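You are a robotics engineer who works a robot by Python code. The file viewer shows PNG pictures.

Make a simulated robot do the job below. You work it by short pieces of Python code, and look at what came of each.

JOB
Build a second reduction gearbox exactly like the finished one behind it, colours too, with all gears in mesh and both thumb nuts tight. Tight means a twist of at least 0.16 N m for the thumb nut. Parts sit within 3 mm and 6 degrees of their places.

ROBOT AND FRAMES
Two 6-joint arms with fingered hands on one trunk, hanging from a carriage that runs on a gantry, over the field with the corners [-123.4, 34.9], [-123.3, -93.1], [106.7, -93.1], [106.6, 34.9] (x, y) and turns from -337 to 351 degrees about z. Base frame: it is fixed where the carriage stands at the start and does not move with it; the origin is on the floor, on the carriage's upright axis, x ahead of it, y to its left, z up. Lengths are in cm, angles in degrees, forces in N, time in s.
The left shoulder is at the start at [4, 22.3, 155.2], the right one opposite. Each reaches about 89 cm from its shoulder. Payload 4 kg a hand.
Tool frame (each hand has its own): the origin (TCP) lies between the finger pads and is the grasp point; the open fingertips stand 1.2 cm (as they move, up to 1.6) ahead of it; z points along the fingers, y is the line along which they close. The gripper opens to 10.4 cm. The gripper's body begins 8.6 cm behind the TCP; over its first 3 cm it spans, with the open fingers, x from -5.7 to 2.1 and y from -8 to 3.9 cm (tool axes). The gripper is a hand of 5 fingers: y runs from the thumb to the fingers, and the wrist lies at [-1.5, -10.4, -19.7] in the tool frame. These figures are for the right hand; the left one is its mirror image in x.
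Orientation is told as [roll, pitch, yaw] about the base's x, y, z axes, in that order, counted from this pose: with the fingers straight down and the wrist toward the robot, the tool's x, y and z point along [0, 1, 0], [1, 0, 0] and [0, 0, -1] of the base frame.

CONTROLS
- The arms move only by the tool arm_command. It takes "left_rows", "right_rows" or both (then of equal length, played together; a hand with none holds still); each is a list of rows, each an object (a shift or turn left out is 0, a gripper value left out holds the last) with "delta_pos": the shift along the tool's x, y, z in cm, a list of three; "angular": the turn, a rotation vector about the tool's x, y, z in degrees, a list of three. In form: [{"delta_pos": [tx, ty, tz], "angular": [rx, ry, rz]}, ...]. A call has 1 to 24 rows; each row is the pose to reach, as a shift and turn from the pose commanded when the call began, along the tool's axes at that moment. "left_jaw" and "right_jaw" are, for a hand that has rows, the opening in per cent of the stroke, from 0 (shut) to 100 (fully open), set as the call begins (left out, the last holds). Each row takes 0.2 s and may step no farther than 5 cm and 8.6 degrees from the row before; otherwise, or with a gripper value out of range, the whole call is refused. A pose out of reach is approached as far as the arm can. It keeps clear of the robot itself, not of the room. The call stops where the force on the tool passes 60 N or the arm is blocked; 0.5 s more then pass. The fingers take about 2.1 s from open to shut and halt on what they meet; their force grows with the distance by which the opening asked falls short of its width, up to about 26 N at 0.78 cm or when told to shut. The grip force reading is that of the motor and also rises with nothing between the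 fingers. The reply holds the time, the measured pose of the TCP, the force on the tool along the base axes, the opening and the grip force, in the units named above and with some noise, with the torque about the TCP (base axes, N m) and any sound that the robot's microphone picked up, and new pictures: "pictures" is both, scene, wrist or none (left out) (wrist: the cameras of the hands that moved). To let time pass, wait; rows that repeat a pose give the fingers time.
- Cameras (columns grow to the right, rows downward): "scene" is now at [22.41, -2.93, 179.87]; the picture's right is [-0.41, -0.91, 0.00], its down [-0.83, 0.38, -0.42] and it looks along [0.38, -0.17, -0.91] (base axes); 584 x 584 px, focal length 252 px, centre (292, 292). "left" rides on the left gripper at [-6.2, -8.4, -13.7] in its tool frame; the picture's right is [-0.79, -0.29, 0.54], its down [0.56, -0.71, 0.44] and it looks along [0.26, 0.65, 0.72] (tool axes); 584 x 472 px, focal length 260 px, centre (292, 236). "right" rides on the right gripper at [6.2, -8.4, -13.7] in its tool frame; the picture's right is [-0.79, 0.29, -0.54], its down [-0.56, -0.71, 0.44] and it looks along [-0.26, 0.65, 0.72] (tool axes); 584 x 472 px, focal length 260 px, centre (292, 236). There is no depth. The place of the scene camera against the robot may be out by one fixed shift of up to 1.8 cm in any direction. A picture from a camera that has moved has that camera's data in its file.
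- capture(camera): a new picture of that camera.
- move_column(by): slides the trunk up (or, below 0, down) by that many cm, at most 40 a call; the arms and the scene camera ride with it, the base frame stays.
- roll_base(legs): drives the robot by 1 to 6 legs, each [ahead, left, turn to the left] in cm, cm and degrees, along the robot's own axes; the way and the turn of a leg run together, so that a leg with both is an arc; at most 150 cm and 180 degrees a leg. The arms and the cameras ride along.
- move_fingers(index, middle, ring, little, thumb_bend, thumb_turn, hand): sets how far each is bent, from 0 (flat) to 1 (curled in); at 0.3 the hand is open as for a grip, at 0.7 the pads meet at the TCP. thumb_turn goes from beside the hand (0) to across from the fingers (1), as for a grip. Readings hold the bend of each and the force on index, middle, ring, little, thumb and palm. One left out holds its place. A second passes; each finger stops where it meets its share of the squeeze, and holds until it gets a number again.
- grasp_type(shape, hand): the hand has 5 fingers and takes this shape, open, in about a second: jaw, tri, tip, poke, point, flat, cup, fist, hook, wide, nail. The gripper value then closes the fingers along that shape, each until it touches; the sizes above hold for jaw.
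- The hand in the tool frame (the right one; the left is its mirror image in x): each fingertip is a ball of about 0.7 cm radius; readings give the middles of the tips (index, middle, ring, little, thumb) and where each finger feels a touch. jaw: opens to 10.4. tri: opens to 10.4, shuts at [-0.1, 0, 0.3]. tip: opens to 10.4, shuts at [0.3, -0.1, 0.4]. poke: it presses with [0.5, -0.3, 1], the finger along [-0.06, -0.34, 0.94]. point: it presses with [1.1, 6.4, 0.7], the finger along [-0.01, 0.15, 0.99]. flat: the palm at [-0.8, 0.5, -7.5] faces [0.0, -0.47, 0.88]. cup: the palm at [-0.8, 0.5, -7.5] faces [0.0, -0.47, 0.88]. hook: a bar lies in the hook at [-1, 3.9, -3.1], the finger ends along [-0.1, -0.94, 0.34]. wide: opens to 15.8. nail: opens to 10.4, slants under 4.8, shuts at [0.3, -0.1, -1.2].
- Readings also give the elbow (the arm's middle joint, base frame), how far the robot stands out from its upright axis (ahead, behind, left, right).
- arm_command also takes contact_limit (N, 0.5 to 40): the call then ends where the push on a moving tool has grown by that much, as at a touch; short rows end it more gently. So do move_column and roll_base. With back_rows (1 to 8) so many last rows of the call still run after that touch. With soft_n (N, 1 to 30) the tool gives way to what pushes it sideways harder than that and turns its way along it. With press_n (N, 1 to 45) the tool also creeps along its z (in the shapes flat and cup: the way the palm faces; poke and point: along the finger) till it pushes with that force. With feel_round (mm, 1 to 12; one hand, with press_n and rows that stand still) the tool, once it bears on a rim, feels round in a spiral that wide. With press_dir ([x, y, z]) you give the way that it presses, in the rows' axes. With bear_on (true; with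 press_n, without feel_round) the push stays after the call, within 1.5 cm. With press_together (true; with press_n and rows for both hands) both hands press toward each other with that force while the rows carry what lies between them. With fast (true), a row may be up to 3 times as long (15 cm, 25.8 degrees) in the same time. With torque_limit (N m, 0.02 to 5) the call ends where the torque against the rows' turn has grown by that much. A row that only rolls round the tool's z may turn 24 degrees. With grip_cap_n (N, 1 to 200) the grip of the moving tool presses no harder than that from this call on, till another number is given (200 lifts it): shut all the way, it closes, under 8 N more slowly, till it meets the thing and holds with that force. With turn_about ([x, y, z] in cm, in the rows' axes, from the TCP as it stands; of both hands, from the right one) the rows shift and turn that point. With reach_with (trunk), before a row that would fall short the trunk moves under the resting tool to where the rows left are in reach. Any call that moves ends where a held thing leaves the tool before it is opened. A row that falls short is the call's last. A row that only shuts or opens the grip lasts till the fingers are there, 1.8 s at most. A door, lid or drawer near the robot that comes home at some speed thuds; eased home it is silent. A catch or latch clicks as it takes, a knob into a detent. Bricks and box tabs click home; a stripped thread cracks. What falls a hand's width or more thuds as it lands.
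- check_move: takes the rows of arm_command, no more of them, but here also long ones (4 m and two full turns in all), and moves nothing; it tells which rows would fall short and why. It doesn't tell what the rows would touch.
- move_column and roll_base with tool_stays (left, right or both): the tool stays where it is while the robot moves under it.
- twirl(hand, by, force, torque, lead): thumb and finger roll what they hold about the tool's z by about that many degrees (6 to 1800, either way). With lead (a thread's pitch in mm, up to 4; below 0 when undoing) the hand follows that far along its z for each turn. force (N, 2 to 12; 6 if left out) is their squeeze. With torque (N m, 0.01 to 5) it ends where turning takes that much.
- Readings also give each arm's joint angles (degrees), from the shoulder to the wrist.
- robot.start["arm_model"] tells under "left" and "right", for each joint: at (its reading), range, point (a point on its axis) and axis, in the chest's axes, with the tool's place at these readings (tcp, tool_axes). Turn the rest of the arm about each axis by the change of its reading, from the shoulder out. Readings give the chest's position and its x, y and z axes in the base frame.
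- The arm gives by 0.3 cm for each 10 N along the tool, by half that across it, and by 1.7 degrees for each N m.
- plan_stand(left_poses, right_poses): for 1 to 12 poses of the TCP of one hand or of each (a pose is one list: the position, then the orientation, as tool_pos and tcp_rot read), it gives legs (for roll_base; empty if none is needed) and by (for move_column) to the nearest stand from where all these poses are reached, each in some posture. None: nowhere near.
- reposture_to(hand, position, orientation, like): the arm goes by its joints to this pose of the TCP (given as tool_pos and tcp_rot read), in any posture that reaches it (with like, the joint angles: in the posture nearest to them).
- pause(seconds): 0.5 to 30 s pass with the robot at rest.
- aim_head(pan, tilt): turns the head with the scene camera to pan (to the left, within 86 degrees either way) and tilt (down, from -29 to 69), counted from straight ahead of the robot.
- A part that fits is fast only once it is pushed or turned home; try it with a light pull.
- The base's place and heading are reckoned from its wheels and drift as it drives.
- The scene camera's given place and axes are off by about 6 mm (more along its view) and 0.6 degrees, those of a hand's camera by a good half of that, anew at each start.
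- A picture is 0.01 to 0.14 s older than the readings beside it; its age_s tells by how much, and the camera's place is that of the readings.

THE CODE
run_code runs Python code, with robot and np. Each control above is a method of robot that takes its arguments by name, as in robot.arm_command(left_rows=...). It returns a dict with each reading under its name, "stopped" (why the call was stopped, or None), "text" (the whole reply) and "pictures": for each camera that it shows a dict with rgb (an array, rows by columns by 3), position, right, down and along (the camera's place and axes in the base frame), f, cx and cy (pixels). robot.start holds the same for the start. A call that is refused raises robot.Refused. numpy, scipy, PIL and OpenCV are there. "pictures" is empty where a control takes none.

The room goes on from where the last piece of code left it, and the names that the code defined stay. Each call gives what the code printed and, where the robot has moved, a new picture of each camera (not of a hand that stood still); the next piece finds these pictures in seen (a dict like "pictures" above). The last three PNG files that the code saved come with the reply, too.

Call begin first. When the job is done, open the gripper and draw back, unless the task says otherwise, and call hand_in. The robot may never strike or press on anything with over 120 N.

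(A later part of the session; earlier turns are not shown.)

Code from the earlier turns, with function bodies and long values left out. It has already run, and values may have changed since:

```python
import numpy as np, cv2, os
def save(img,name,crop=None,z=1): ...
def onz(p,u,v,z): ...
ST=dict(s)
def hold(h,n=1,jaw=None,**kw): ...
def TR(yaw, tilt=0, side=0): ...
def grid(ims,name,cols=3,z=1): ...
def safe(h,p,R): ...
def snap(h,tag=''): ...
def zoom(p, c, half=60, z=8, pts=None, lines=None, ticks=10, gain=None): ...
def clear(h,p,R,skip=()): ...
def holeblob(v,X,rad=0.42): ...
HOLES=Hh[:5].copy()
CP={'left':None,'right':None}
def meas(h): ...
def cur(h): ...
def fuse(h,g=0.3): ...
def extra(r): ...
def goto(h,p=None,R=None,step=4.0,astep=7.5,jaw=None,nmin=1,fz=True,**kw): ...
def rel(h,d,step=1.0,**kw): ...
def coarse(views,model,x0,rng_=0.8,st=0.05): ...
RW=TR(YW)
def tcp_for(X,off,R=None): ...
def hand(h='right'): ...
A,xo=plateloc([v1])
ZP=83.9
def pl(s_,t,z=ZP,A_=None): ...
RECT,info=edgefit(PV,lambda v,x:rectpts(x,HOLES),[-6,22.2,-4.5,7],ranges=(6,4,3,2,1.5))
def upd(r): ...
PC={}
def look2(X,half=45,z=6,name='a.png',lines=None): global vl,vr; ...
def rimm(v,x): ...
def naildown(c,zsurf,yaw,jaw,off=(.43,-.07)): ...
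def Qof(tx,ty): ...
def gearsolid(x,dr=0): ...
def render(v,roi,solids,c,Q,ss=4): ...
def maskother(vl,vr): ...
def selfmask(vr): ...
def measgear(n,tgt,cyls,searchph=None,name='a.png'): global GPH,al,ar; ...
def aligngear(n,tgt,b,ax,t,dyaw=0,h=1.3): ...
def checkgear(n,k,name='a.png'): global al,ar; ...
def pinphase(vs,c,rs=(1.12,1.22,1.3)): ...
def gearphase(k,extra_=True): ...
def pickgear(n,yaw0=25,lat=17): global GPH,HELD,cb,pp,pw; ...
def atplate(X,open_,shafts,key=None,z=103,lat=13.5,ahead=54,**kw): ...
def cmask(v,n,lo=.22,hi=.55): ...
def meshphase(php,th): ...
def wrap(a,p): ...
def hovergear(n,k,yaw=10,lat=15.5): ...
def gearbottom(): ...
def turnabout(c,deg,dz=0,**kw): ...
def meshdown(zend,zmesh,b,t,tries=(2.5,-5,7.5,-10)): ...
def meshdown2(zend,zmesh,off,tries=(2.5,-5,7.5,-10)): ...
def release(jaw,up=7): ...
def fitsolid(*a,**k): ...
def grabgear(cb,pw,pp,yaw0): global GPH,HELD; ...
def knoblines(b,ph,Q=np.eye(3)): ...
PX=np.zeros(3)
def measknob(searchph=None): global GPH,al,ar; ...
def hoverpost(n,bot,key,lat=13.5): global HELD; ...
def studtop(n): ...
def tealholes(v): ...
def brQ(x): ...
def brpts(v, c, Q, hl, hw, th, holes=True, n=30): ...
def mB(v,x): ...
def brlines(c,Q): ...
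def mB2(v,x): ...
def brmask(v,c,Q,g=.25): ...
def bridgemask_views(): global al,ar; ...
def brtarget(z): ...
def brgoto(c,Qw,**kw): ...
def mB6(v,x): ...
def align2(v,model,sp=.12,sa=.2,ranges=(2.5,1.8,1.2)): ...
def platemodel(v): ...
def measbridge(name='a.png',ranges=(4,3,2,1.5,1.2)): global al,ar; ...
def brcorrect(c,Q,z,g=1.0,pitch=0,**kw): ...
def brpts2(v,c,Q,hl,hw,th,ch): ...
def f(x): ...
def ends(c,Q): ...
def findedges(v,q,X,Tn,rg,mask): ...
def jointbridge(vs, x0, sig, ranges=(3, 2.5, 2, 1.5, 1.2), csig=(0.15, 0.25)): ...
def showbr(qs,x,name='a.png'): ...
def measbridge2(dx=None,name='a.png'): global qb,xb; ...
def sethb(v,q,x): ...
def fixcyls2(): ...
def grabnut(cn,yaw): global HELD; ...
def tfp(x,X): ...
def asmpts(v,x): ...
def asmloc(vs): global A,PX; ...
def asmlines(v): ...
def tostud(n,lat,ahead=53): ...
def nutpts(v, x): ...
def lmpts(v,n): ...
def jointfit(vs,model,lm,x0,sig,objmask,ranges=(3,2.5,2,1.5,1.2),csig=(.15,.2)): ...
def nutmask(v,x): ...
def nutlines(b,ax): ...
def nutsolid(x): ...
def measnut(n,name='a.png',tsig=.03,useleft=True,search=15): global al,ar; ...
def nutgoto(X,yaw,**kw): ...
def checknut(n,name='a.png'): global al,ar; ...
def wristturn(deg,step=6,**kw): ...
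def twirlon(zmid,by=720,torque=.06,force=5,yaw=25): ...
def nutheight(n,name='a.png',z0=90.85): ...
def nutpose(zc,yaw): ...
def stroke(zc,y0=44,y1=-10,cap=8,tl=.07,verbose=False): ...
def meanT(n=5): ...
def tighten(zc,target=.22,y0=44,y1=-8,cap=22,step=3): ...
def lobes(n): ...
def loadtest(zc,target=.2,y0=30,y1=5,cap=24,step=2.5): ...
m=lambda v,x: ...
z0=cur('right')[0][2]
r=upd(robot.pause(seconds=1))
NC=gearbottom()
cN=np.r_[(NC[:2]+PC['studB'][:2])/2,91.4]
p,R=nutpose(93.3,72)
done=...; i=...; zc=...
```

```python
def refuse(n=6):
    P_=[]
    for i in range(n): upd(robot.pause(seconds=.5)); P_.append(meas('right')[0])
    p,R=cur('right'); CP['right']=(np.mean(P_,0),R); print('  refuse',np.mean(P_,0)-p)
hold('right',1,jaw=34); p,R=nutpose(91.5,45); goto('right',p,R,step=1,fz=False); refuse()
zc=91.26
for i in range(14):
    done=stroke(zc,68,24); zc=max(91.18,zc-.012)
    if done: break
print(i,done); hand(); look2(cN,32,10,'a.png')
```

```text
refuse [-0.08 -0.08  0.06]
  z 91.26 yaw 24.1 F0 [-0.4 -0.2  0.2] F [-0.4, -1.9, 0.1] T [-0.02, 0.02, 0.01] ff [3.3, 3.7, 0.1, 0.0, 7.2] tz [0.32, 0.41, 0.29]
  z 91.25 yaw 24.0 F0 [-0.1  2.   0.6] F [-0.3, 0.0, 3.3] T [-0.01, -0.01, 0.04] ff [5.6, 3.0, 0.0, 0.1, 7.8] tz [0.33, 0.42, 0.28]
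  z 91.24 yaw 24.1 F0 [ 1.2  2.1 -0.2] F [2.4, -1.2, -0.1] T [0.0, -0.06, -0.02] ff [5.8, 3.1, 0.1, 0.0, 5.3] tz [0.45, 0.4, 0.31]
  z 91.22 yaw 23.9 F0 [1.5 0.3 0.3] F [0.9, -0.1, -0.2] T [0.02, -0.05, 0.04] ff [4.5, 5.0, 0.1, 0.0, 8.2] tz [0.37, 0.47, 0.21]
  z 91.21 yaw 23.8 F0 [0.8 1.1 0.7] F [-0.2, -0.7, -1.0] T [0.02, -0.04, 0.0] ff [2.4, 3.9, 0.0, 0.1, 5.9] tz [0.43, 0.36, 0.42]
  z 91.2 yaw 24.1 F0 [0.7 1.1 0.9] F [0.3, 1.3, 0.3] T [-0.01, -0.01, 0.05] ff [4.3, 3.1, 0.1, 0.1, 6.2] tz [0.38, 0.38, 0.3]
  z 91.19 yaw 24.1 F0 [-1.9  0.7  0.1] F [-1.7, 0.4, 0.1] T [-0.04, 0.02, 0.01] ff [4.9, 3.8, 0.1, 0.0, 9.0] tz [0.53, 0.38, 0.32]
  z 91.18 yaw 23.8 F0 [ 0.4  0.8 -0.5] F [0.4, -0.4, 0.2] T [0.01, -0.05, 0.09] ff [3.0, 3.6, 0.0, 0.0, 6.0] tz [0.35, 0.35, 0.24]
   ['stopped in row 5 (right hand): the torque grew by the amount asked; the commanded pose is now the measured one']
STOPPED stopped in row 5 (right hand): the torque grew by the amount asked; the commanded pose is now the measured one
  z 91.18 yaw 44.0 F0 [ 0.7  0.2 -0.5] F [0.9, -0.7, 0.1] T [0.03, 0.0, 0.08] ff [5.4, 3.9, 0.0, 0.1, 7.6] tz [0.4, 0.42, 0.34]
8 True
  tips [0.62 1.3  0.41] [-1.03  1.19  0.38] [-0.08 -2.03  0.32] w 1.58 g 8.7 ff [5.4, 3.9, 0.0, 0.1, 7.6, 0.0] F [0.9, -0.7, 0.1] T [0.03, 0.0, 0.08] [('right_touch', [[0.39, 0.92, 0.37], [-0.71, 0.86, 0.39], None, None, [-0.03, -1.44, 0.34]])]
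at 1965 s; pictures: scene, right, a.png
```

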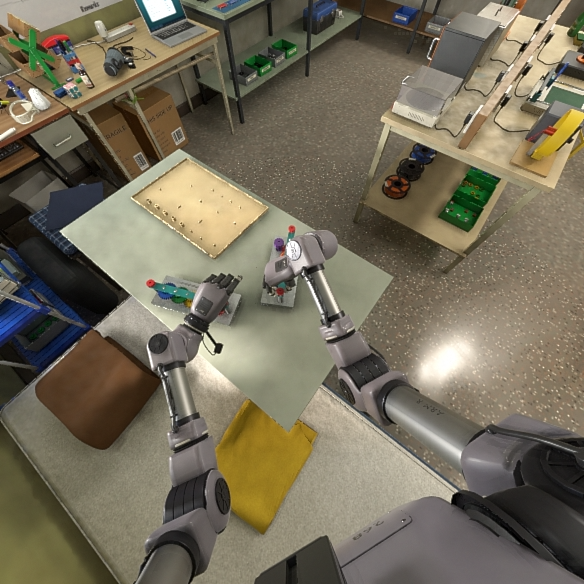

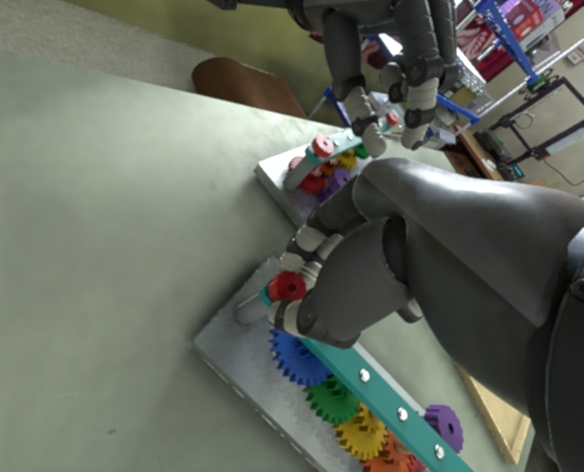

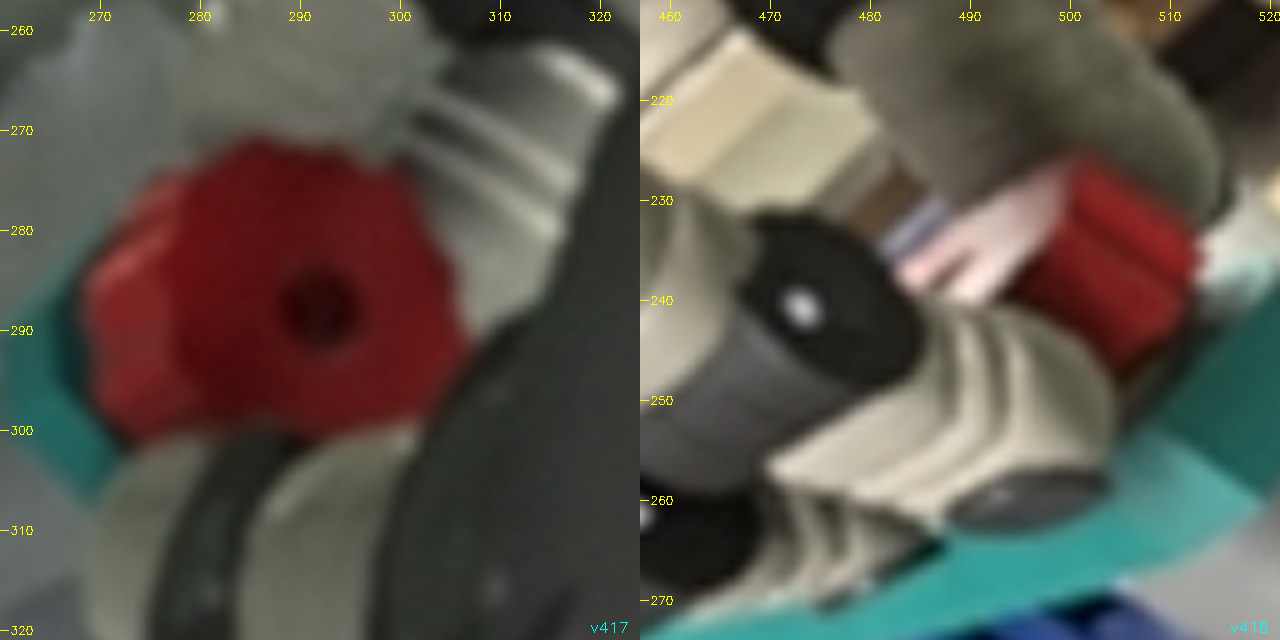

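```python
hold('right',1,jaw=34); refuse()
for k in range(3):
    T=tighten(91.14,target=.235,y0=62,y1=29,cap=24,step=3)
    if T>=.235: break
tt=[]
for i in range(6): r=upd(robot.pause(seconds=.5)); tt.append((ST['right_ft_torque'][2],extra(r)))
print(tt); hand(); look2(cN,32,10,'a.png')
```

```text
refuse [-0. -0. -0.]
  tips [0.64 1.23 0.4 ] [-1.05  1.28  0.45] [-0.1  -1.92  0.34] w 1.3 g 23.7 ff [14.1, 11.3, 0.1, 0.0, 21.9, 0.1] F [0.2, 1.9, 0.0] T [0.05, 0.02, 0.06] [('right_touch', [[0.46, 0.96, 0.32], [-0.91, 0.81, 0.42], None, None, [-0.11, -1.39, 0.33]])]
  T0 0.0 after grip 0.073
[(59, 0.1), (56, 0.07), (53, 0.117), (50, 0.08), (47, 0.103), (44, 0.107), (41, 0.087), (38, 0.093), (35, 0.117), (32, 0.077), (29, 0.127)]
  tips [0.56 1.1  0.24] [-0.93  1.31  0.49] [-0.14 -1.92  0.31] w 1.34 g 24.0 ff [16.8, 10.1, 0.1, 0.1, 21.5, 0.1] F [0.0, 3.2, -0.4] T [-0.02, 0.01, 0.14] [('right_touch', [[0.57, 0.69, 0.32], [-0.79, 0.87, 0.4], None, None, [-0.08, -1.41, 0.26]])]
  tips [0.72 1.19 0.49] [-1.03  1.26  0.39] [-0.03 -1.81  0.31] w 1.6 g 16.5 ff [8.3, 8.2, 0.0, 0.0, 15.8, 0.0] F [-0.4, -0.7, -0.2] T [0.04, -0.01, -0.02] [('right_touch', [[0.46, 0.91, 0.36], [-0.71, 0.9, 0.35], None, None, [-0.08, -1.24, 0.26]])]
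  T0 0.003 after grip -0.023
[(59, 0.037), (56, 0.083), (53, 0.133), (50, 0.113), (47, 0.107), (44, 0.123), (41, 0.113), (38, 0.133), (35, 0.143), (32, 0.15), (29, 0.16)]
  tips [0.74 1.3  0.38] [-1.03  1.26  0.39] [-0.01 -1.83  0.18] w 1.39 g 23.9 ff [13.2, 11.1, 0.0, 0.0, 22.1, 0.0] F [0.5, -0.6, 0.0] T [0.01, -0.01, 0.16] [('right_touch', [[0.54, 0.95, 0.4], [-0.77, 0.94, 0.4], None, None, [-0.01, -1.29, 0.27]])]
  tips [0.68 1.25 0.49] [-1.    1.25  0.38] [-0.02 -1.88  0.3 ] w 1.47 g 17.2 ff [8.2, 8.1, 0.0, 0.1, 15.3, 0.0] F [0.5, 0.2, 1.4] T [0.02, 0.03, 0.04] [('right_touch', [[0.38, 0.8, 0.35], [-0.83, 0.8, 0.38], None, None, [-0.01, -1.46, 0.33]])]
  T0 0.008 after grip 0.02
[(59, 0.045), (56, 0.155), (53, 0.168), (50, 0.178), (47, 0.188), (44, 0.192), (41, 0.192), (38, 0.198), (35, 0.195), (32, 0.228), (29, 0.205)]
  tips [0.68 1.25 0.49] [-0.96  1.21  0.4 ] [ 0.   -1.88  0.29] w 1.34 g 24.1 ff [11.8, 13.6, 0.1, 0.0, 22.9, 0.0] F [0.8, 0.5, 0.6] T [0.01, 0.01, 0.2] [('right_touch', [[0.38, 0.92, 0.38], [-0.83, 0.84, 0.39], None, None, [-0.01, -1.4, 0.29]])]
[(0.14, []), (0.12, []), (0.01, []), (-0.04, []), (-0.07, []), (-0.12, [])]
  tips [0.5  1.15 0.36] [-1.08  1.3   0.34] [ 0.29 -1.73  0.18] w 1.36 g 23.9 ff [7.2, 19.8, 0.0, 0.0, 28.3, 0.0] F [-0.9, 3.1, 0.1] T [0.03, -0.08, -0.12] [('right_touch', [[0.44, 0.82, 0.4], [-0.9, 1.01, 0.32], None, None, [0.11, -1.27, 0.2]])]
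at 2076 s; pictures: scene, right, a.png
```

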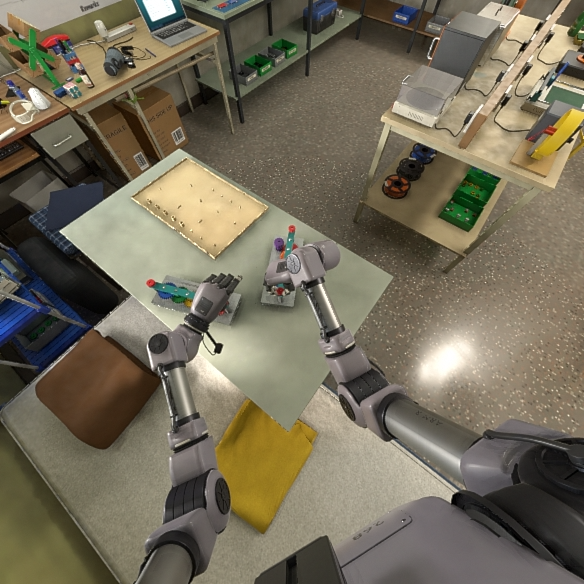

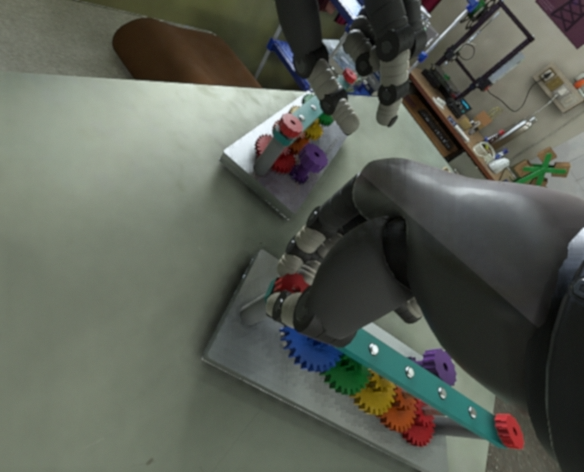

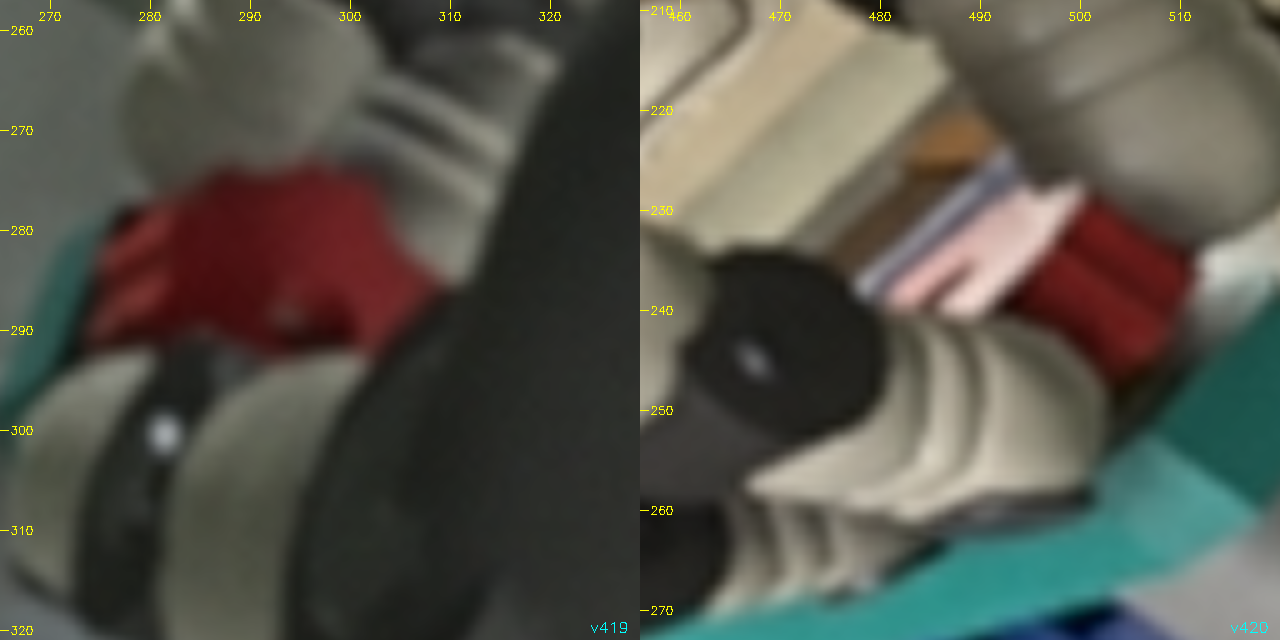

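```python
upd(robot.pause(seconds=.5)); print(ST['right_ft_torque'])
hold('right',1,jaw=34); hand()
def tighten2(zc,target=.24,y0=62,y1=29,cap=24,step=3):
    p,R=nutpose(zc,y0); r=goto('right',p,R,step=1,astep=8,fz=False,contact_limit=3)
    if r['stopped']: hand(); raise RuntimeError('touch')
    hold('right',1,jaw=0,grip_cap_n=cap); hold('right',3); y=y0; log=[]; Ts=[]
    while y>y1:
        y-=step; p,R=nutpose(zc,y); r=goto('right',p,R,step=1,astep=1.5,fz=False); T=(ST['right_ft_torque'][2]+2*meanT(2))/3; Ts.append(T); log.append((y,round(float(T),3),ST['right_fingertips'][4][0]))
        if extra(r): print(extra(r))
        if len(Ts)>1 and (np.mean(Ts[-2:])>=target or T>.3 or (T<max(Ts)-.1)): break
    hand(); r=hold('right',1,jaw=34); print(log,extra(r)); return np.mean(Ts[-2:])
T=tighten2(91.1,y0=58); print(T)
```

```text
[0.02, -0.04, -0.18]
  tips [0.81 2.48 0.34] [-0.87  2.56  0.37] [ 0.03 -2.63  0.31] w 3.73 g 0.0 ff [0.0, 0.0, 0.1, 0.1, 0.1, 0.1] F [-0.3, -0.4, 0.5] T [0.02, 0.0, 0.03] []
  tips [0.63 0.7  0.24] [-0.93 -0.05  0.01] [ 0.48  0.38 -0.4 ] w 0.48 g 23.9 ff [0.1, 4.6, 0.0, 0.1, 0.1, 0.0] F [-0.7, 2.2, -4.0] T [0.02, 0.0, -0.01] [('right_touch', [None, [-0.73, -0.39, 0.65], None, None, None])]
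[(55, 0.023, 0.09), (52, 0.087, -0.18), (49, 0.16, 0.04), (46, 0.173, -0.16), (43, 0.217, 0.08), (40, 0.227, -0.03), (37, 0.197, -0.08), (34, 0.223, -0.08), (31, 0.123, 0.48)] []
0.1733333333333333
at 2101 s; pictures: scene, right
```

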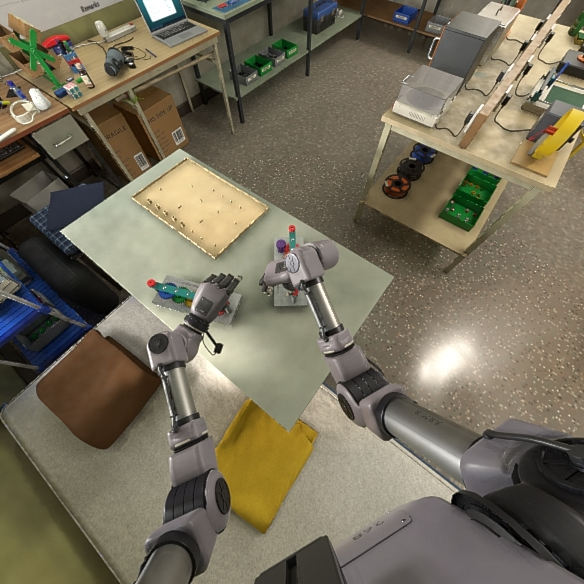

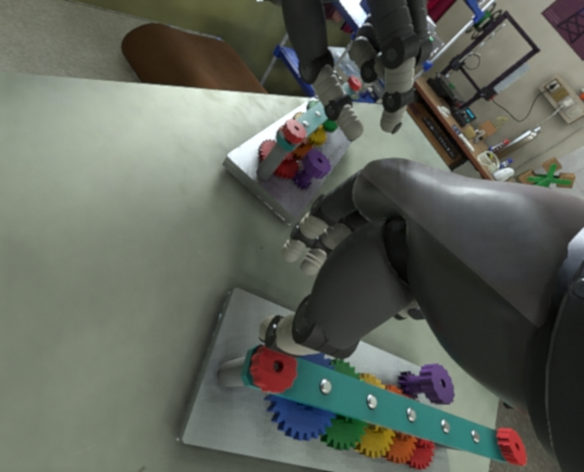

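```python
upd(robot.pause(seconds=.5)); hand(); print(meas('right')[0])
hold('right',1,jaw=24,grip_cap_n=5); hand()
r=rel('right',[0,0,6],step=.7,contact_limit=3); hand()
goto('right',[A[2][0]+1,A[2][1]-4,100],RW); upd(robot.pause(seconds=.5)); va=snap('right'); vl=snap('left')
grid([zoom(va,np.r_[A[2][:2],88],190,2,lines=asmlines(va),ticks=0),zoom(vl,np.r_[A[3][:2],88],127,3,lines=asmlines(vl),ticks=0)],'a.png',2)
```

```text
tips [0.78 2.51 0.33] [-1.02  2.44  0.45] [ 0.03 -2.89  0.35] w 3.73 g 0.0 ff [0.0, 0.0, 0.1, 0.1, 7.7, 0.0] F [0.4, 7.8, 4.5] T [-0.1, 0.11, -0.21] [('right_touch', [None, None, None, None, [-0.32, -3.56, -0.02]])]
[42.59 -3.72 91.58]
  tips [0.61 1.89 0.34] [-1.03  2.    0.37] [ 0.04 -1.76  0.19] w 2.46 g 0.0 ff [0.0, 0.0, 0.0, 0.0, 0.1, 0.0] F [-0.2, 0.2, -1.1] T [-0.02, -0.01, -0.02] []
  tips [0.61 1.89 0.34] [-1.03  2.    0.37] [ 0.03 -1.94  0.31] w 2.36 g 0.0 ff [0.0, 0.0, 0.0, 0.0, 0.1, 0.0] F [0.1, 0.1, -0.8] T [0.0, 0.02, 0.0] []
at 2107 s; pictures: scene, right, a.png
```

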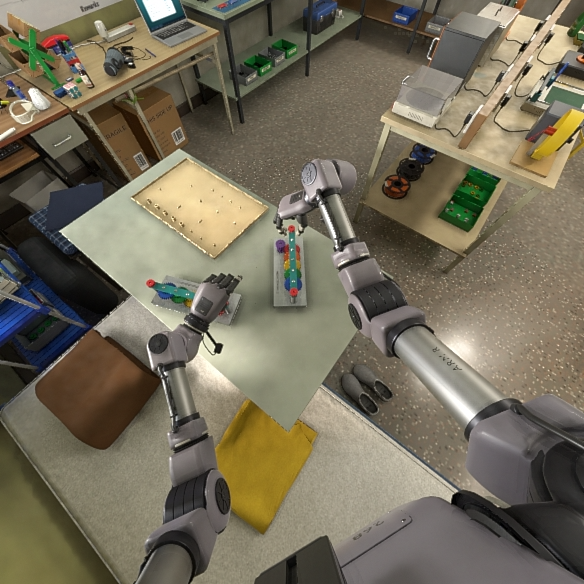

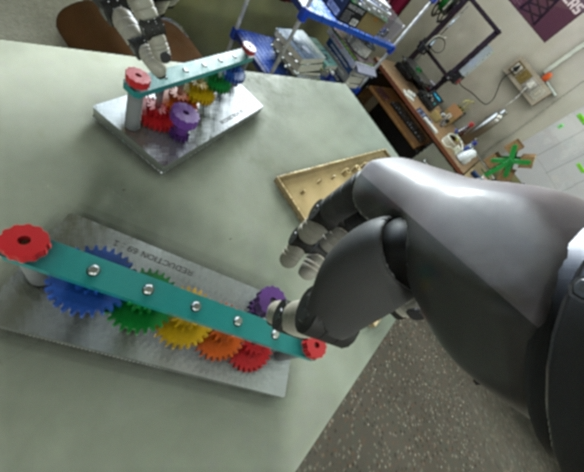

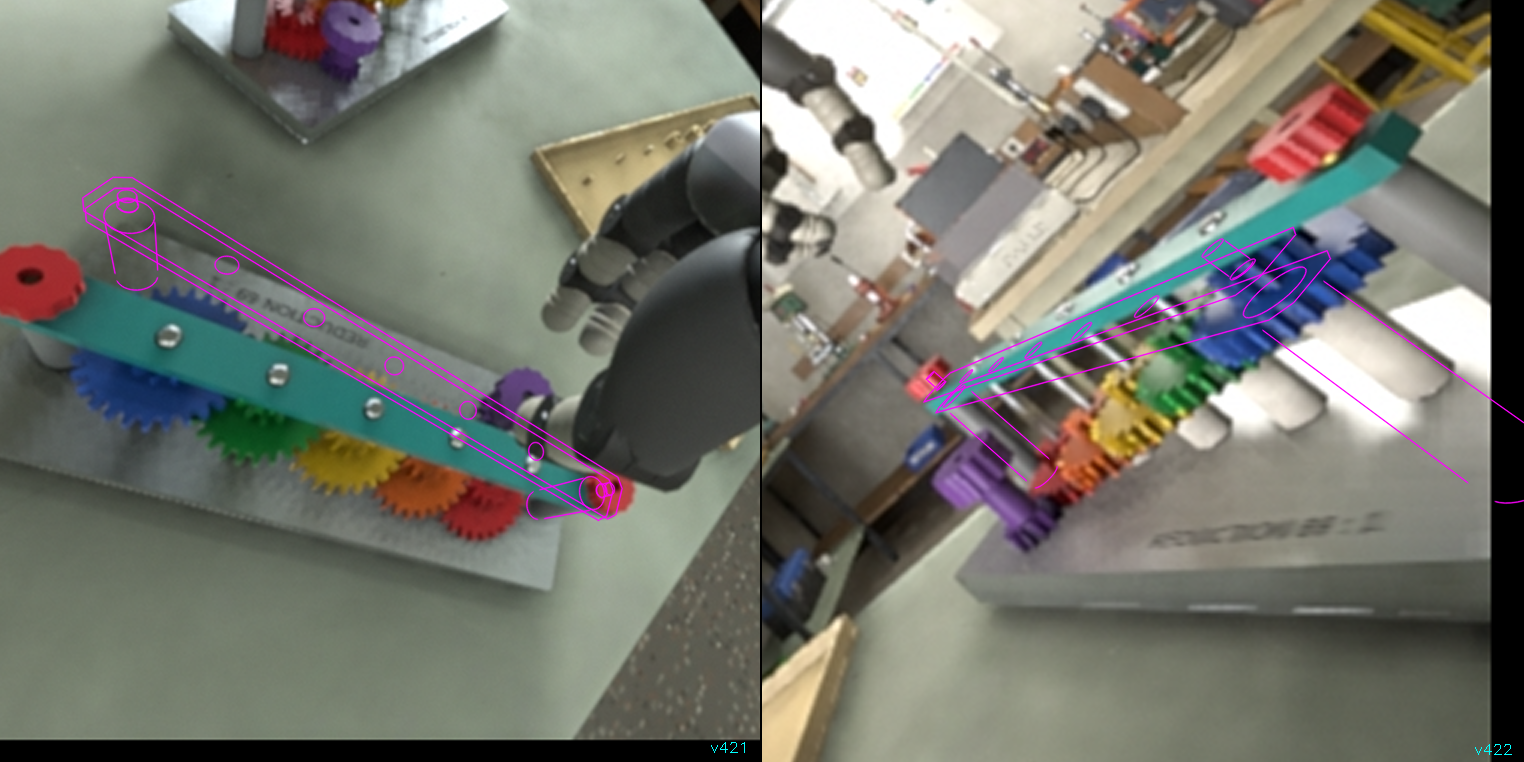

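```python
PX0=PX.copy(); A0=A.copy(); PC0={k:v.copy() for k,v in PC.items()}
nb=onz(va,23,241,91.45); na=onz(va,314,348,91.45); print(nb,na,PC0)
th=np.degrees(np.arctan2(*(nb-na)[1::-1]))-np.degrees(np.arctan2(*(HOLES[4]-HOLES[0])[1::-1])); PX=np.r_[((na+nb)/2-HOLES[2])[:2],th]; print(PX)
goto('right',[A0[2][0]-3,A0[2][1]-3,101],TR(45)); upd(robot.pause(seconds=.5)); vb=snap('right')
asmloc([va,vb]); print(PX0, PX-PX0, PC)
print(RECT,[pl(a,b_,ZP,A).round(1) for a in RECT[:2] for b_ in RECT[2:]])
grid([zoom(v,np.r_[A[2][:2],88],190,2,lines=asmlines(v),ticks=0) for v in(va,vb)],'a.png',2)
```

```text
[39.01 -6.88 91.45] [ 54.14 -25.95  91.45] {'studA': array([ 54.47, -25.96,  91.06]), 'studB': array([42.63, -4.39, 90.91]), 'pin': array([ 55.99, -20.3 ,  87.37])}
[-1.92 -1.27  9.44]
  asm [-1.71 -1.26 10.04] 0.82 [(421, 148, 0.42), (423, 171, 0.38)]
[ 0.07 -0.01 -0.22] [-1.78 -1.24 10.26] {'studA': array([ 54.52, -25.98,  91.06]), 'studB': array([39.03, -6.87, 90.91]), 'pin': array([ 55.01, -20.15,  87.37])}
[-5.94 22.12 -4.32  6.74] [array([ 52.3, -30. ,  83.9]), array([ 60.9, -23.1,  83.9]), array([34.6, -8.2, 83.9]), array([43.2, -1.3, 83.9])]
at 2108 s; pictures: scene, right, a.png
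```

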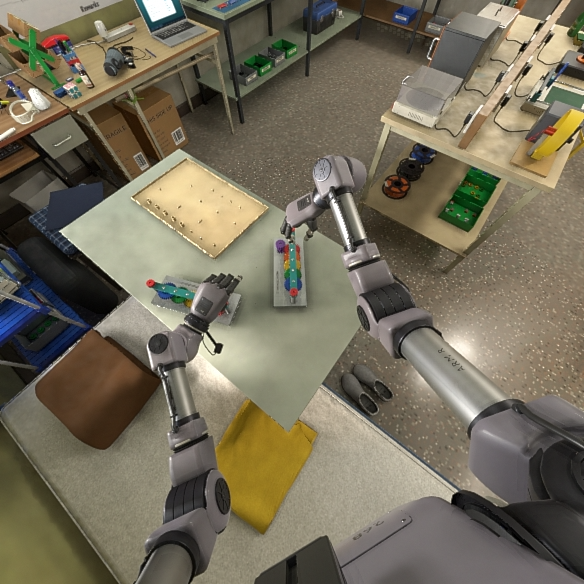

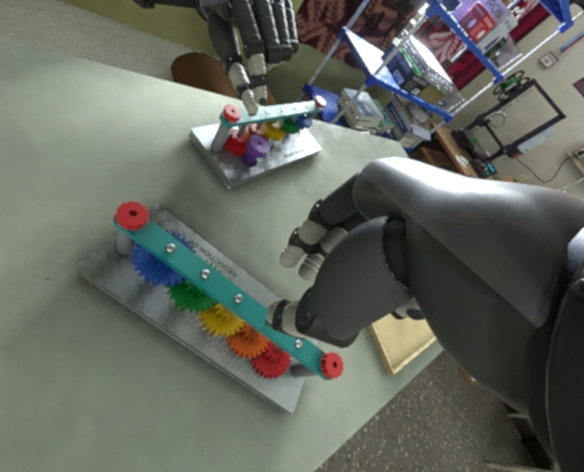

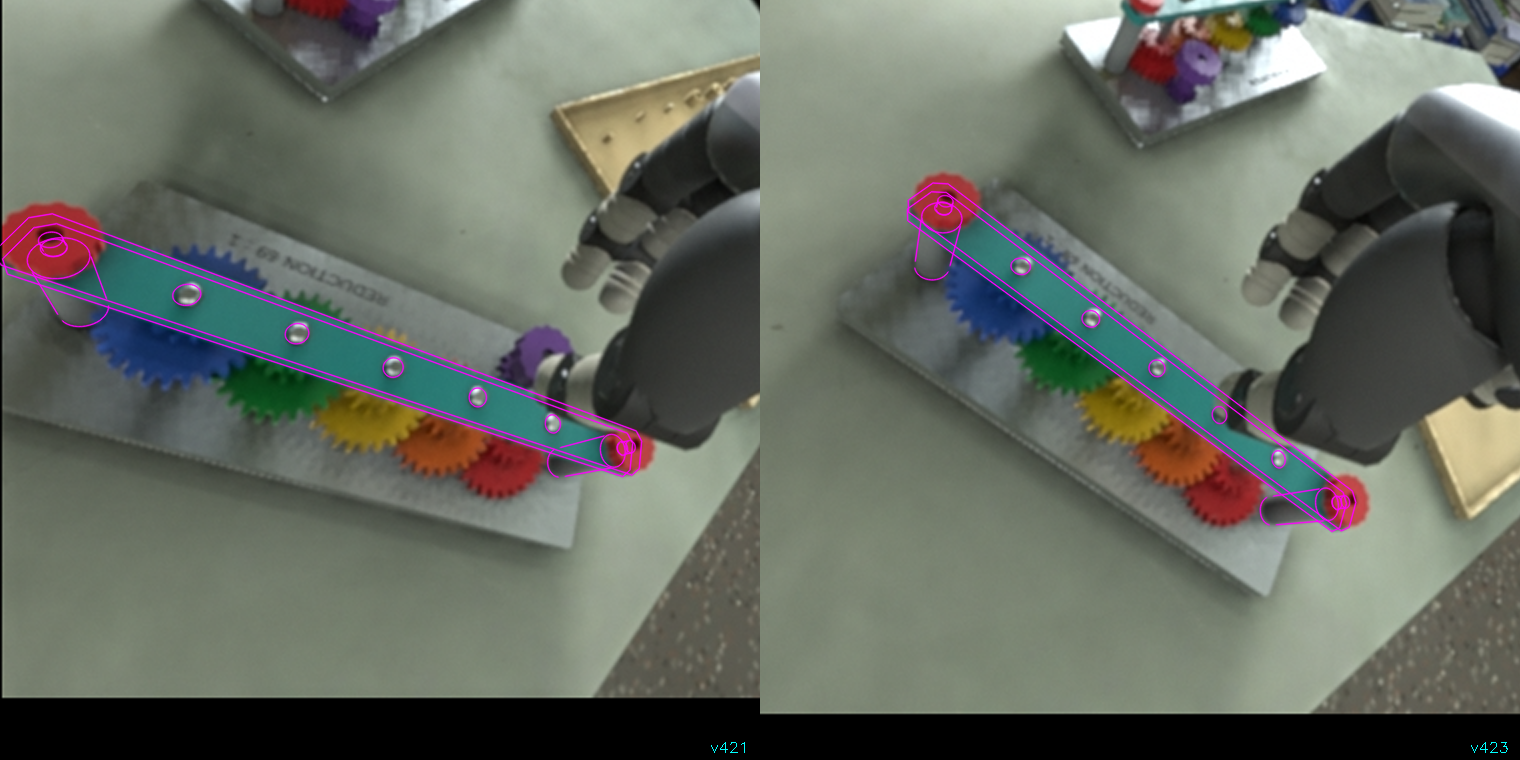

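```python
yawp=29.2+PX[2]; R=TR(yawp); cpt=pl(20.3,RECT[2],83.25,A); print(cpt)
goto('right',[A[4][0]-8,A[4][1]-6,100],R,jaw=100); hand()
FT=np.array([0,np.mean([ST['right_fingertips'][0][1],ST['right_fingertips'][1][1]])+.7,.35]); print(FT)
w=R[:,1]; p0=tcp_for(cpt-w*2.2,FT,R); print(p0,safe('right',p0,R)[0],clear('right',p0,R))
goto('right',p0+[0,0,14],R); r=goto('right',p0,R,step=1.5,contact_limit=4,fz=False); hand()
if r['stopped']: raise RuntimeError('touch')
r=rel('right',w*3.0,step=.2,contact_limit=2.5); hand(); pT=cur('right')[0]; print((pT-p0)@w)
vr=snap('right'); save(vr['rgb'],'a.png')
```

```text
[35.74 -9.64 83.25]
  tips [1.04 4.98 0.34] [-1.09  5.02  0.43] [-0.01 -5.11  0.35] w 8.81 g 0.0 ff [0.1, 0.0, 0.0, 0.1, 0.0, 0.0] F [0.2, 0.3, 0.2] T [0.01, 0.0, 0.02] []
[0.   5.7  0.35]
[ 29.62 -14.64  83.6 ] True {'table': np.float64(-0.2), 'ref': np.float64(26.9), 'plate': np.float64(6.8), 'tray': np.float64(38.0), 'ref2': np.float64(24.9)}
  tips [1.18 5.78 0.24] [-0.99  5.9   0.46] [-0.02 -5.92  0.15] w 9.83 g 0.1 ff [0.0, 0.0, 0.1, 0.0, 0.0, 0.1] F [-0.7, -0.6, 0.1] T [0.02, -0.04, -0.03] []
   ["stopped in row 8 (right hand): the force on the tool changed by as much as was asked; the commanded pose now lies on the row's line, as far along as the tool got"]
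STOPPED stopped in row 8 (right hand): the force on the tool changed by as much as was asked; the commanded pose now lies on the row's line, as far along as the tool got
  tips [1.18 5.78 0.24] [-0.96  5.84  0.47] [-0.02 -5.92  0.15] w 9.77 g 0.0 ff [0.0, 2.1, 0.0, 0.1, 0.1, 0.0] F [-1.6, -1.7, 0.1] T [-0.04, -0.03, -0.03] [('right_touch', [None, [-0.96, 6.8, -0.41], None, None, None])]
1.1226861387892584
at 2119 s; pictures: scene, right, a.png
```

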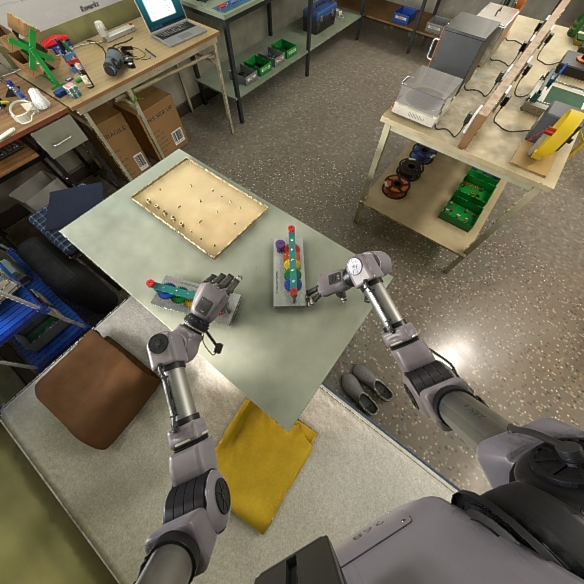

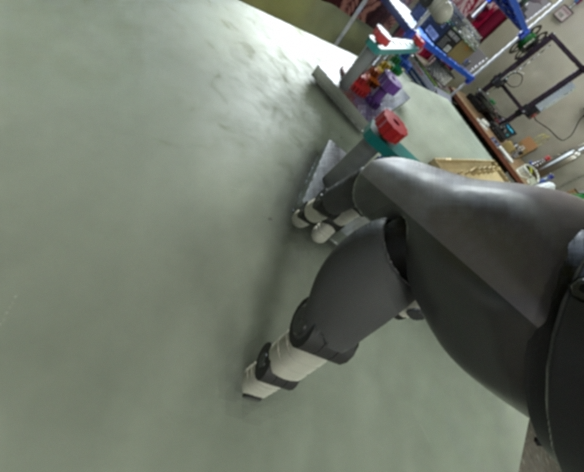

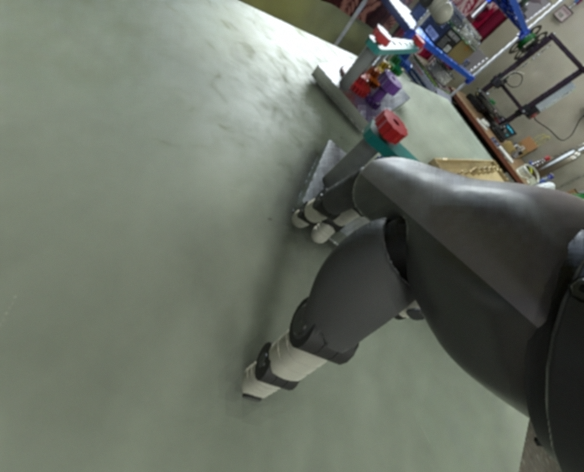

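```python
def arcpush(deg,piv,lim=18):
    n=max(1,int(np.ceil(abs(deg)/2.5)))
    for i in range(n):
        r=turnabout(np.r_[piv[:2],83.6],deg/n,contact_limit=lim); print(ST['right_force'],ST['right_finger forces'][:2])
        if r['stopped']: break
arcpush(-8,PC['studA']); pP,RP=cur('right'); rel('right',-RP[:,1]*1.0,step=.5)
def measplate(guess):
    global PX
    rel('right',[0,0,14],step=3); PX=np.array(guess,float); vs=[]
    for d,yw in(((1,-4,100),29.2),((-3,-3,101),45)):
        goto('right',[A0[2][0]+d[0],A0[2][1]+d[1],d[2]],TR(yw),jaw=30); upd(robot.pause(seconds=.5)); vs.append(snap('right'))
    x,sc=coarse(vs,asmpts,PX,.8,.1); PX=x
    best=max(((coarse(vs,asmpts,PX+[0,0,a],.2,.1)) for a in np.arange(-2,2.1,.5)),key=lambda e:e[1]); PX=best[0]
    asmloc(vs); print('off by',PX-PX0,PC['studA']-PC0['studA'],PC['studB']-PC0['studB'])
    grid([zoom(v,np.r_[A[2][:2],88],190,2,lines=asmlines(v),ticks=0) for v in vs],'a.png',2)
measplate(PX0+(PX-PX0)*.25)
```

```text
[-8.6, -6.4, 3.1] [0.8, 9.0]
[-5.7, -5.1, 3.3] [1.2, 7.5]
[-7.1, -4.7, 4.0] [1.0, 8.2]
[-8.7, -4.8, 3.3] [2.3, 6.8]
  asm [-0.7  -0.39  3.46] 0.77 [(425, 156, 0.46), (426, 142, 0.5)]
off by [-0.77 -0.38  3.68] [-0.09  0.02  0.  ] [-1.45 -0.78  0.  ]
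at 2132 s; pictures: scene, right, a.png
```

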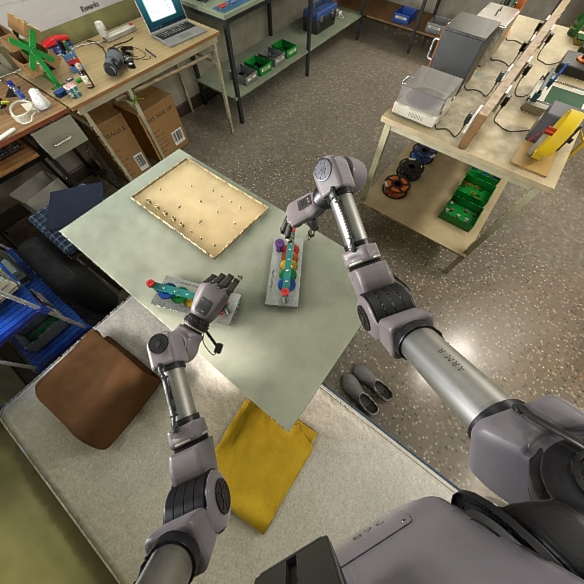

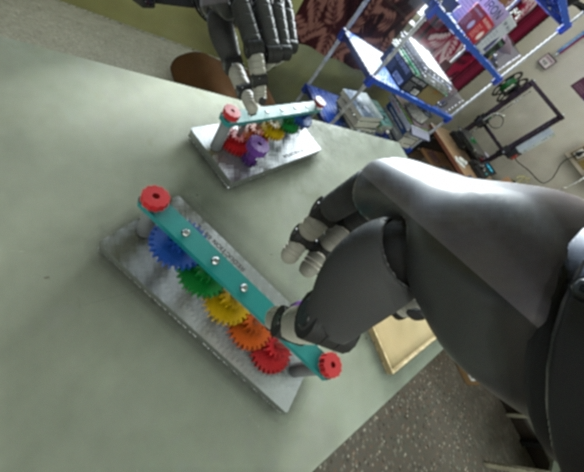

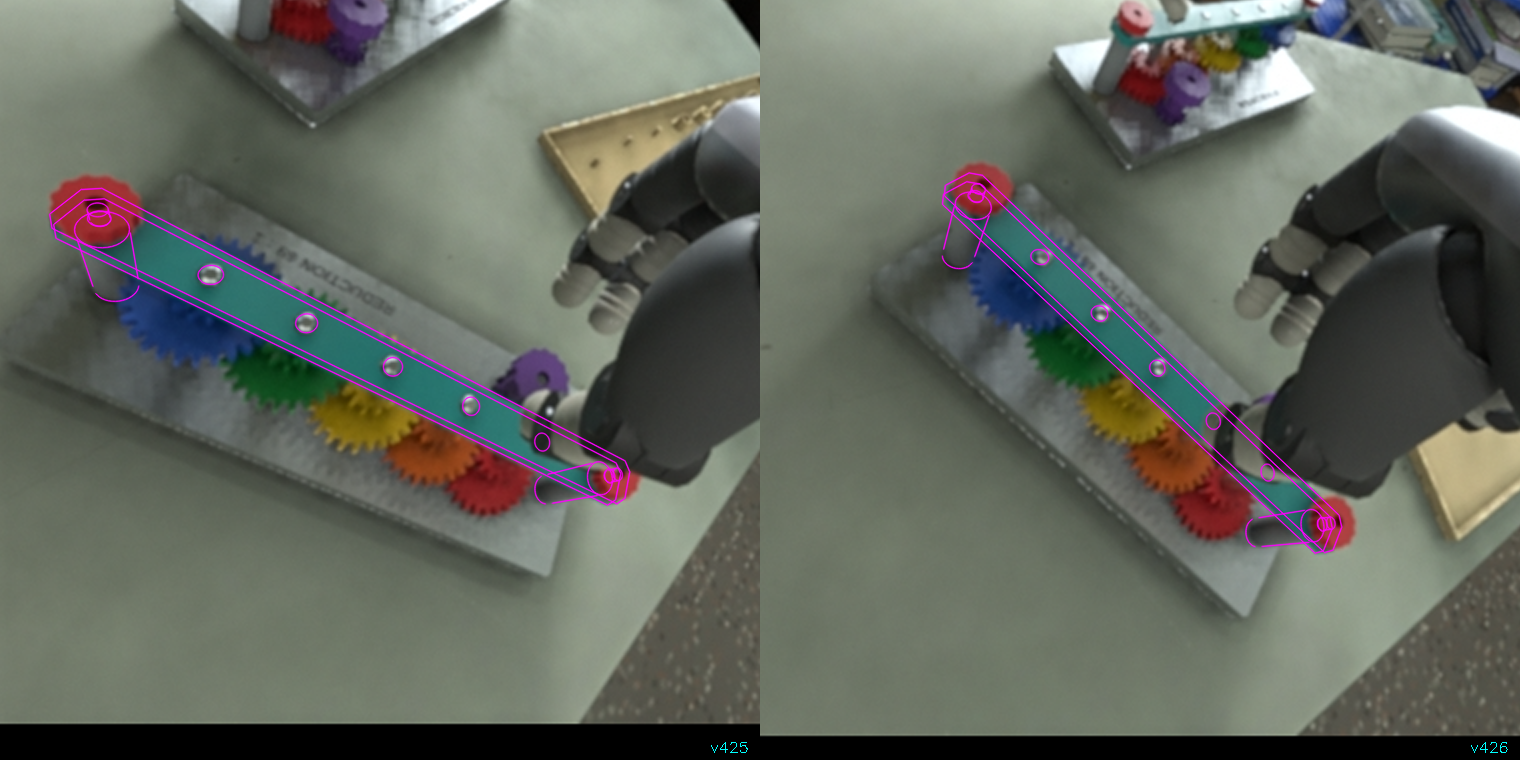

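```python
need=(PX-PX0)[2]
goto('right',pP-RP[:,1]*2.5+[0,0,15],RP,jaw=100); hold('right',4); r=goto('right',pP-RP[:,1]*2.5,RP,step=1.5,contact_limit=4)
if r['stopped']: raise RuntimeError('touch')
goto('right',pP,RP,step=.3,fz=False,contact_limit=18); arcpush(-need,PC['studA']); pP,RP=cur('right'); rel('right',-RP[:,1]*1.5,step=.5)
measplate(PX0)
```

```text
[-8.4, -3.8, 3.2] [0.5, 9.3]
[-8.7, -3.3, 4.3] [1.9, 8.2]
  asm [-0.09 -0.02 -0.14] 0.86 [(427, 173, 0.4), (428, 181, 0.37)]
off by [-0.16 -0.01  0.08] [-0.14 -0.    0.  ] [-0.17 -0.02  0.  ]
at 2152 s; pictures: scene, a.png
```

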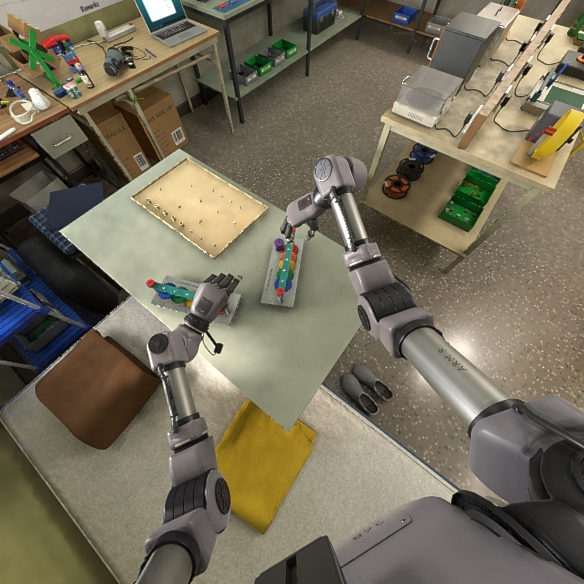

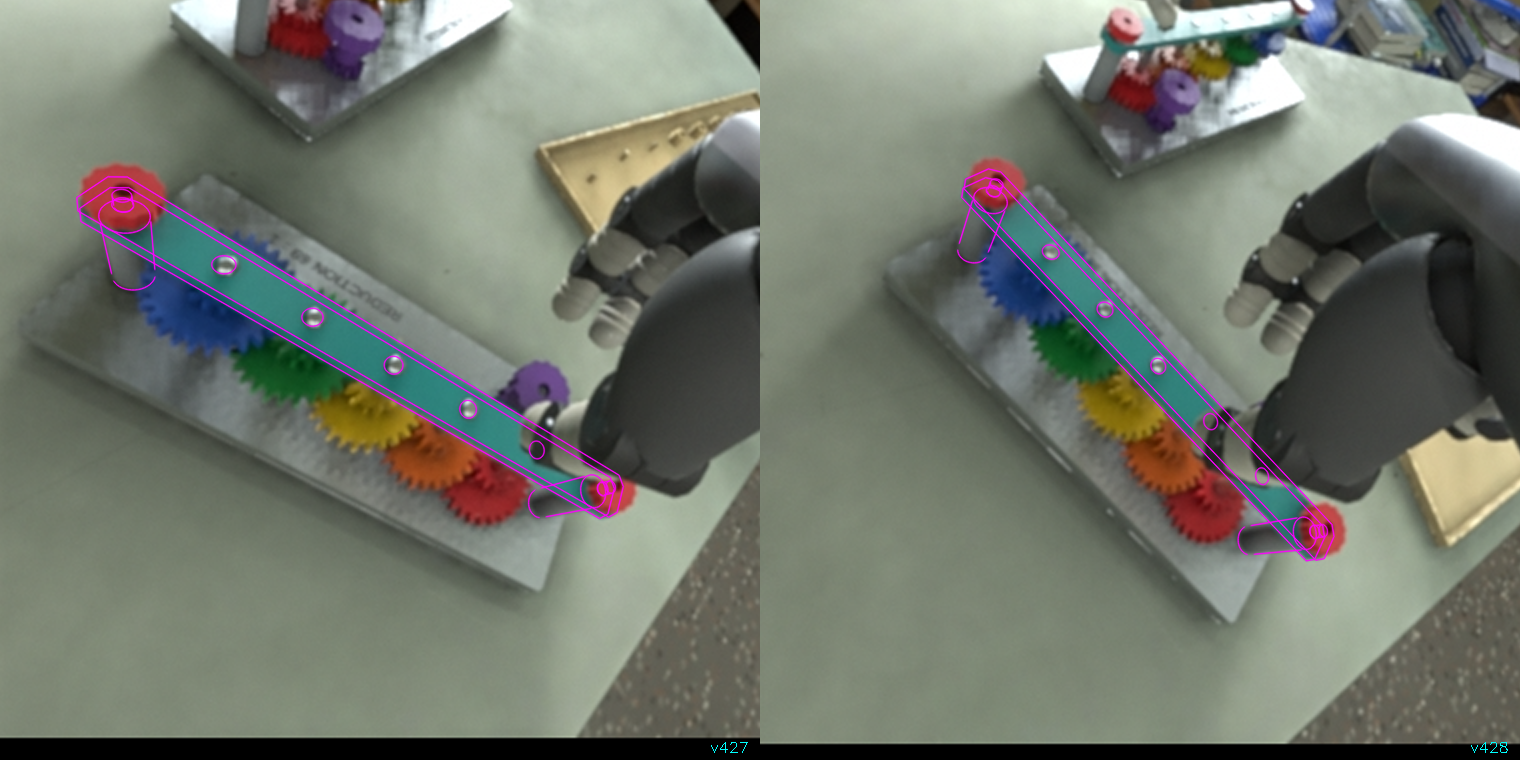

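```python
cN=np.r_[PC['studB'][:2]+[.04,0],91.]
VIEWB=np.r_[cN[:2]+[2,-3],95]
goto('right',VIEWB,RW,jaw=36); v=snap('right'); hb=holeblob(v,np.r_[cN[:2],91.42],.35); print(onz(v,hb[0],hb[1],91.42)); phB0=lobes('studB')
p,R=nutpose(93,48); goto('right',p,R); refuse()
def tighten3(zc,target=.235,y0=48,y1=31,cap=22,step=2):
    p,R=nutpose(zc,y0); r=goto('right',p,R,step=.5,astep=8,fz=False,contact_limit=3)
    if r['stopped']: hand(); raise RuntimeError('touch')
    hold('right',1,jaw=0,grip_cap_n=cap); hold('right',4); hand(); y=y0; log=[]; Ts=[]
    slipped=lambda: ST['right_fingertips'][4][1]>-1.45 or ST['right_finger forces'][4]<6
    while y>y1:
        y-=step; p,R=nutpose(zc,y); r=goto('right',p,R,step=1,astep=2,fz=False); T=(ST['right_ft_torque'][2]+meanT(1))/2; Ts.append(T); log.append((y,round(float(T),3),ST['right_fingertips'][4]))
        if extra(r): print(extra(r))
        if slipped() or (len(Ts)>1 and (np.mean(Ts[-2:])>=target or T>.3 or T<max(Ts)-.09)): break
    hand(); print(log)
    if slipped(): hold('right',1,grip_cap_n=2); rel('right',[0,0,3],step=.5); raise RuntimeError('slipped')
    r=hold('right',1,jaw=32); hand(); return np.mean(Ts[-2:])
T=tighten3(91.04); print(T)
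release(None,4); goto('right',VIEWB,RW); phB1=lobes('studB')
```

```text
[42.47 -4.47 91.42]
  align2 right [ 0.01 -0.02  0.06 -0.15 -0.   -0.05] 69 0.34
  lobes -8.1 [(np.float64(-8.1), np.float64(0.34))]
  refuse [-0.01  0.02  0.05]
  tips [0.68 1.4  0.34] [-1.05  1.34  0.43] [-0.02 -1.8   0.27] w 1.33 g 22.2 ff [13.2, 10.7, 0.0, 0.0, 20.6, 0.0] F [2.9, 0.7, 0.0] T [0.06, -0.01, -0.07] [('right_touch', [[0.63, 1.0, 0.35], [-0.66, 0.99, 0.36], None, None, [-0.06, -1.4, 0.3]])]
  tips [0.7  1.18 0.35] [-1.05  1.34  0.43] [-0.03 -1.81  0.37] w 1.34 g 22.1 ff [13.8, 9.7, 0.0, 0.0, 18.4, 0.1] F [1.2, 2.8, -0.8] T [0.06, -0.01, 0.26] [('right_touch', [[0.41, 0.94, 0.41], [-0.88, 0.94, 0.38], None, None, [0.05, -1.4, 0.31]])]
[(46, -0.065, [-0.02, -1.8, 0.27]), (44, 0.0, [-0.14, -1.75, 0.29]), (42, 0.025, [-0.14, -1.75, 0.29]), (40, 0.035, [-0.14, -1.75, 0.29]), (38, 0.075, [-0.07, -1.83, 0.33]), (36, 0.17, [-0.07, -1.83, 0.33]), (34, 0.175, [-0.07, -1.83, 0.33]), (32, 0.21, [-0.03, -1.81, 0.37]), (30, 0.265, [-0.03, -1.81, 0.37])]
  tips [0.79 2.39 0.26] [-1.03  2.34  0.4 ] [ 0.03 -2.51  0.34] w 3.52 g 0.1 ff [0.0, 0.0, 0.1, 0.0, 0.0, 0.0] F [0.3, 0.4, 0.0] T [-0.03, 0.0, 0.0] []
0.2375
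  tips [0.79 2.39 0.26] [-1.03  2.34  0.4 ] [ 0.03 -2.51  0.34] w 3.52 g 0.1 ff [0.0, 0.0, 0.1, 0.0, 0.0, 0.0] F [0.3, 0.4, 0.0] T [-0.03, 0.0, 0.0] []
  align2 right [-0.01  0.05  0.08 -0.09 -0.02 -0.03] 74 0.34
  lobes -8.1 [(np.float64(-8.1), np.float64(0.37))]
at 2176 s; pictures: scene, right
```

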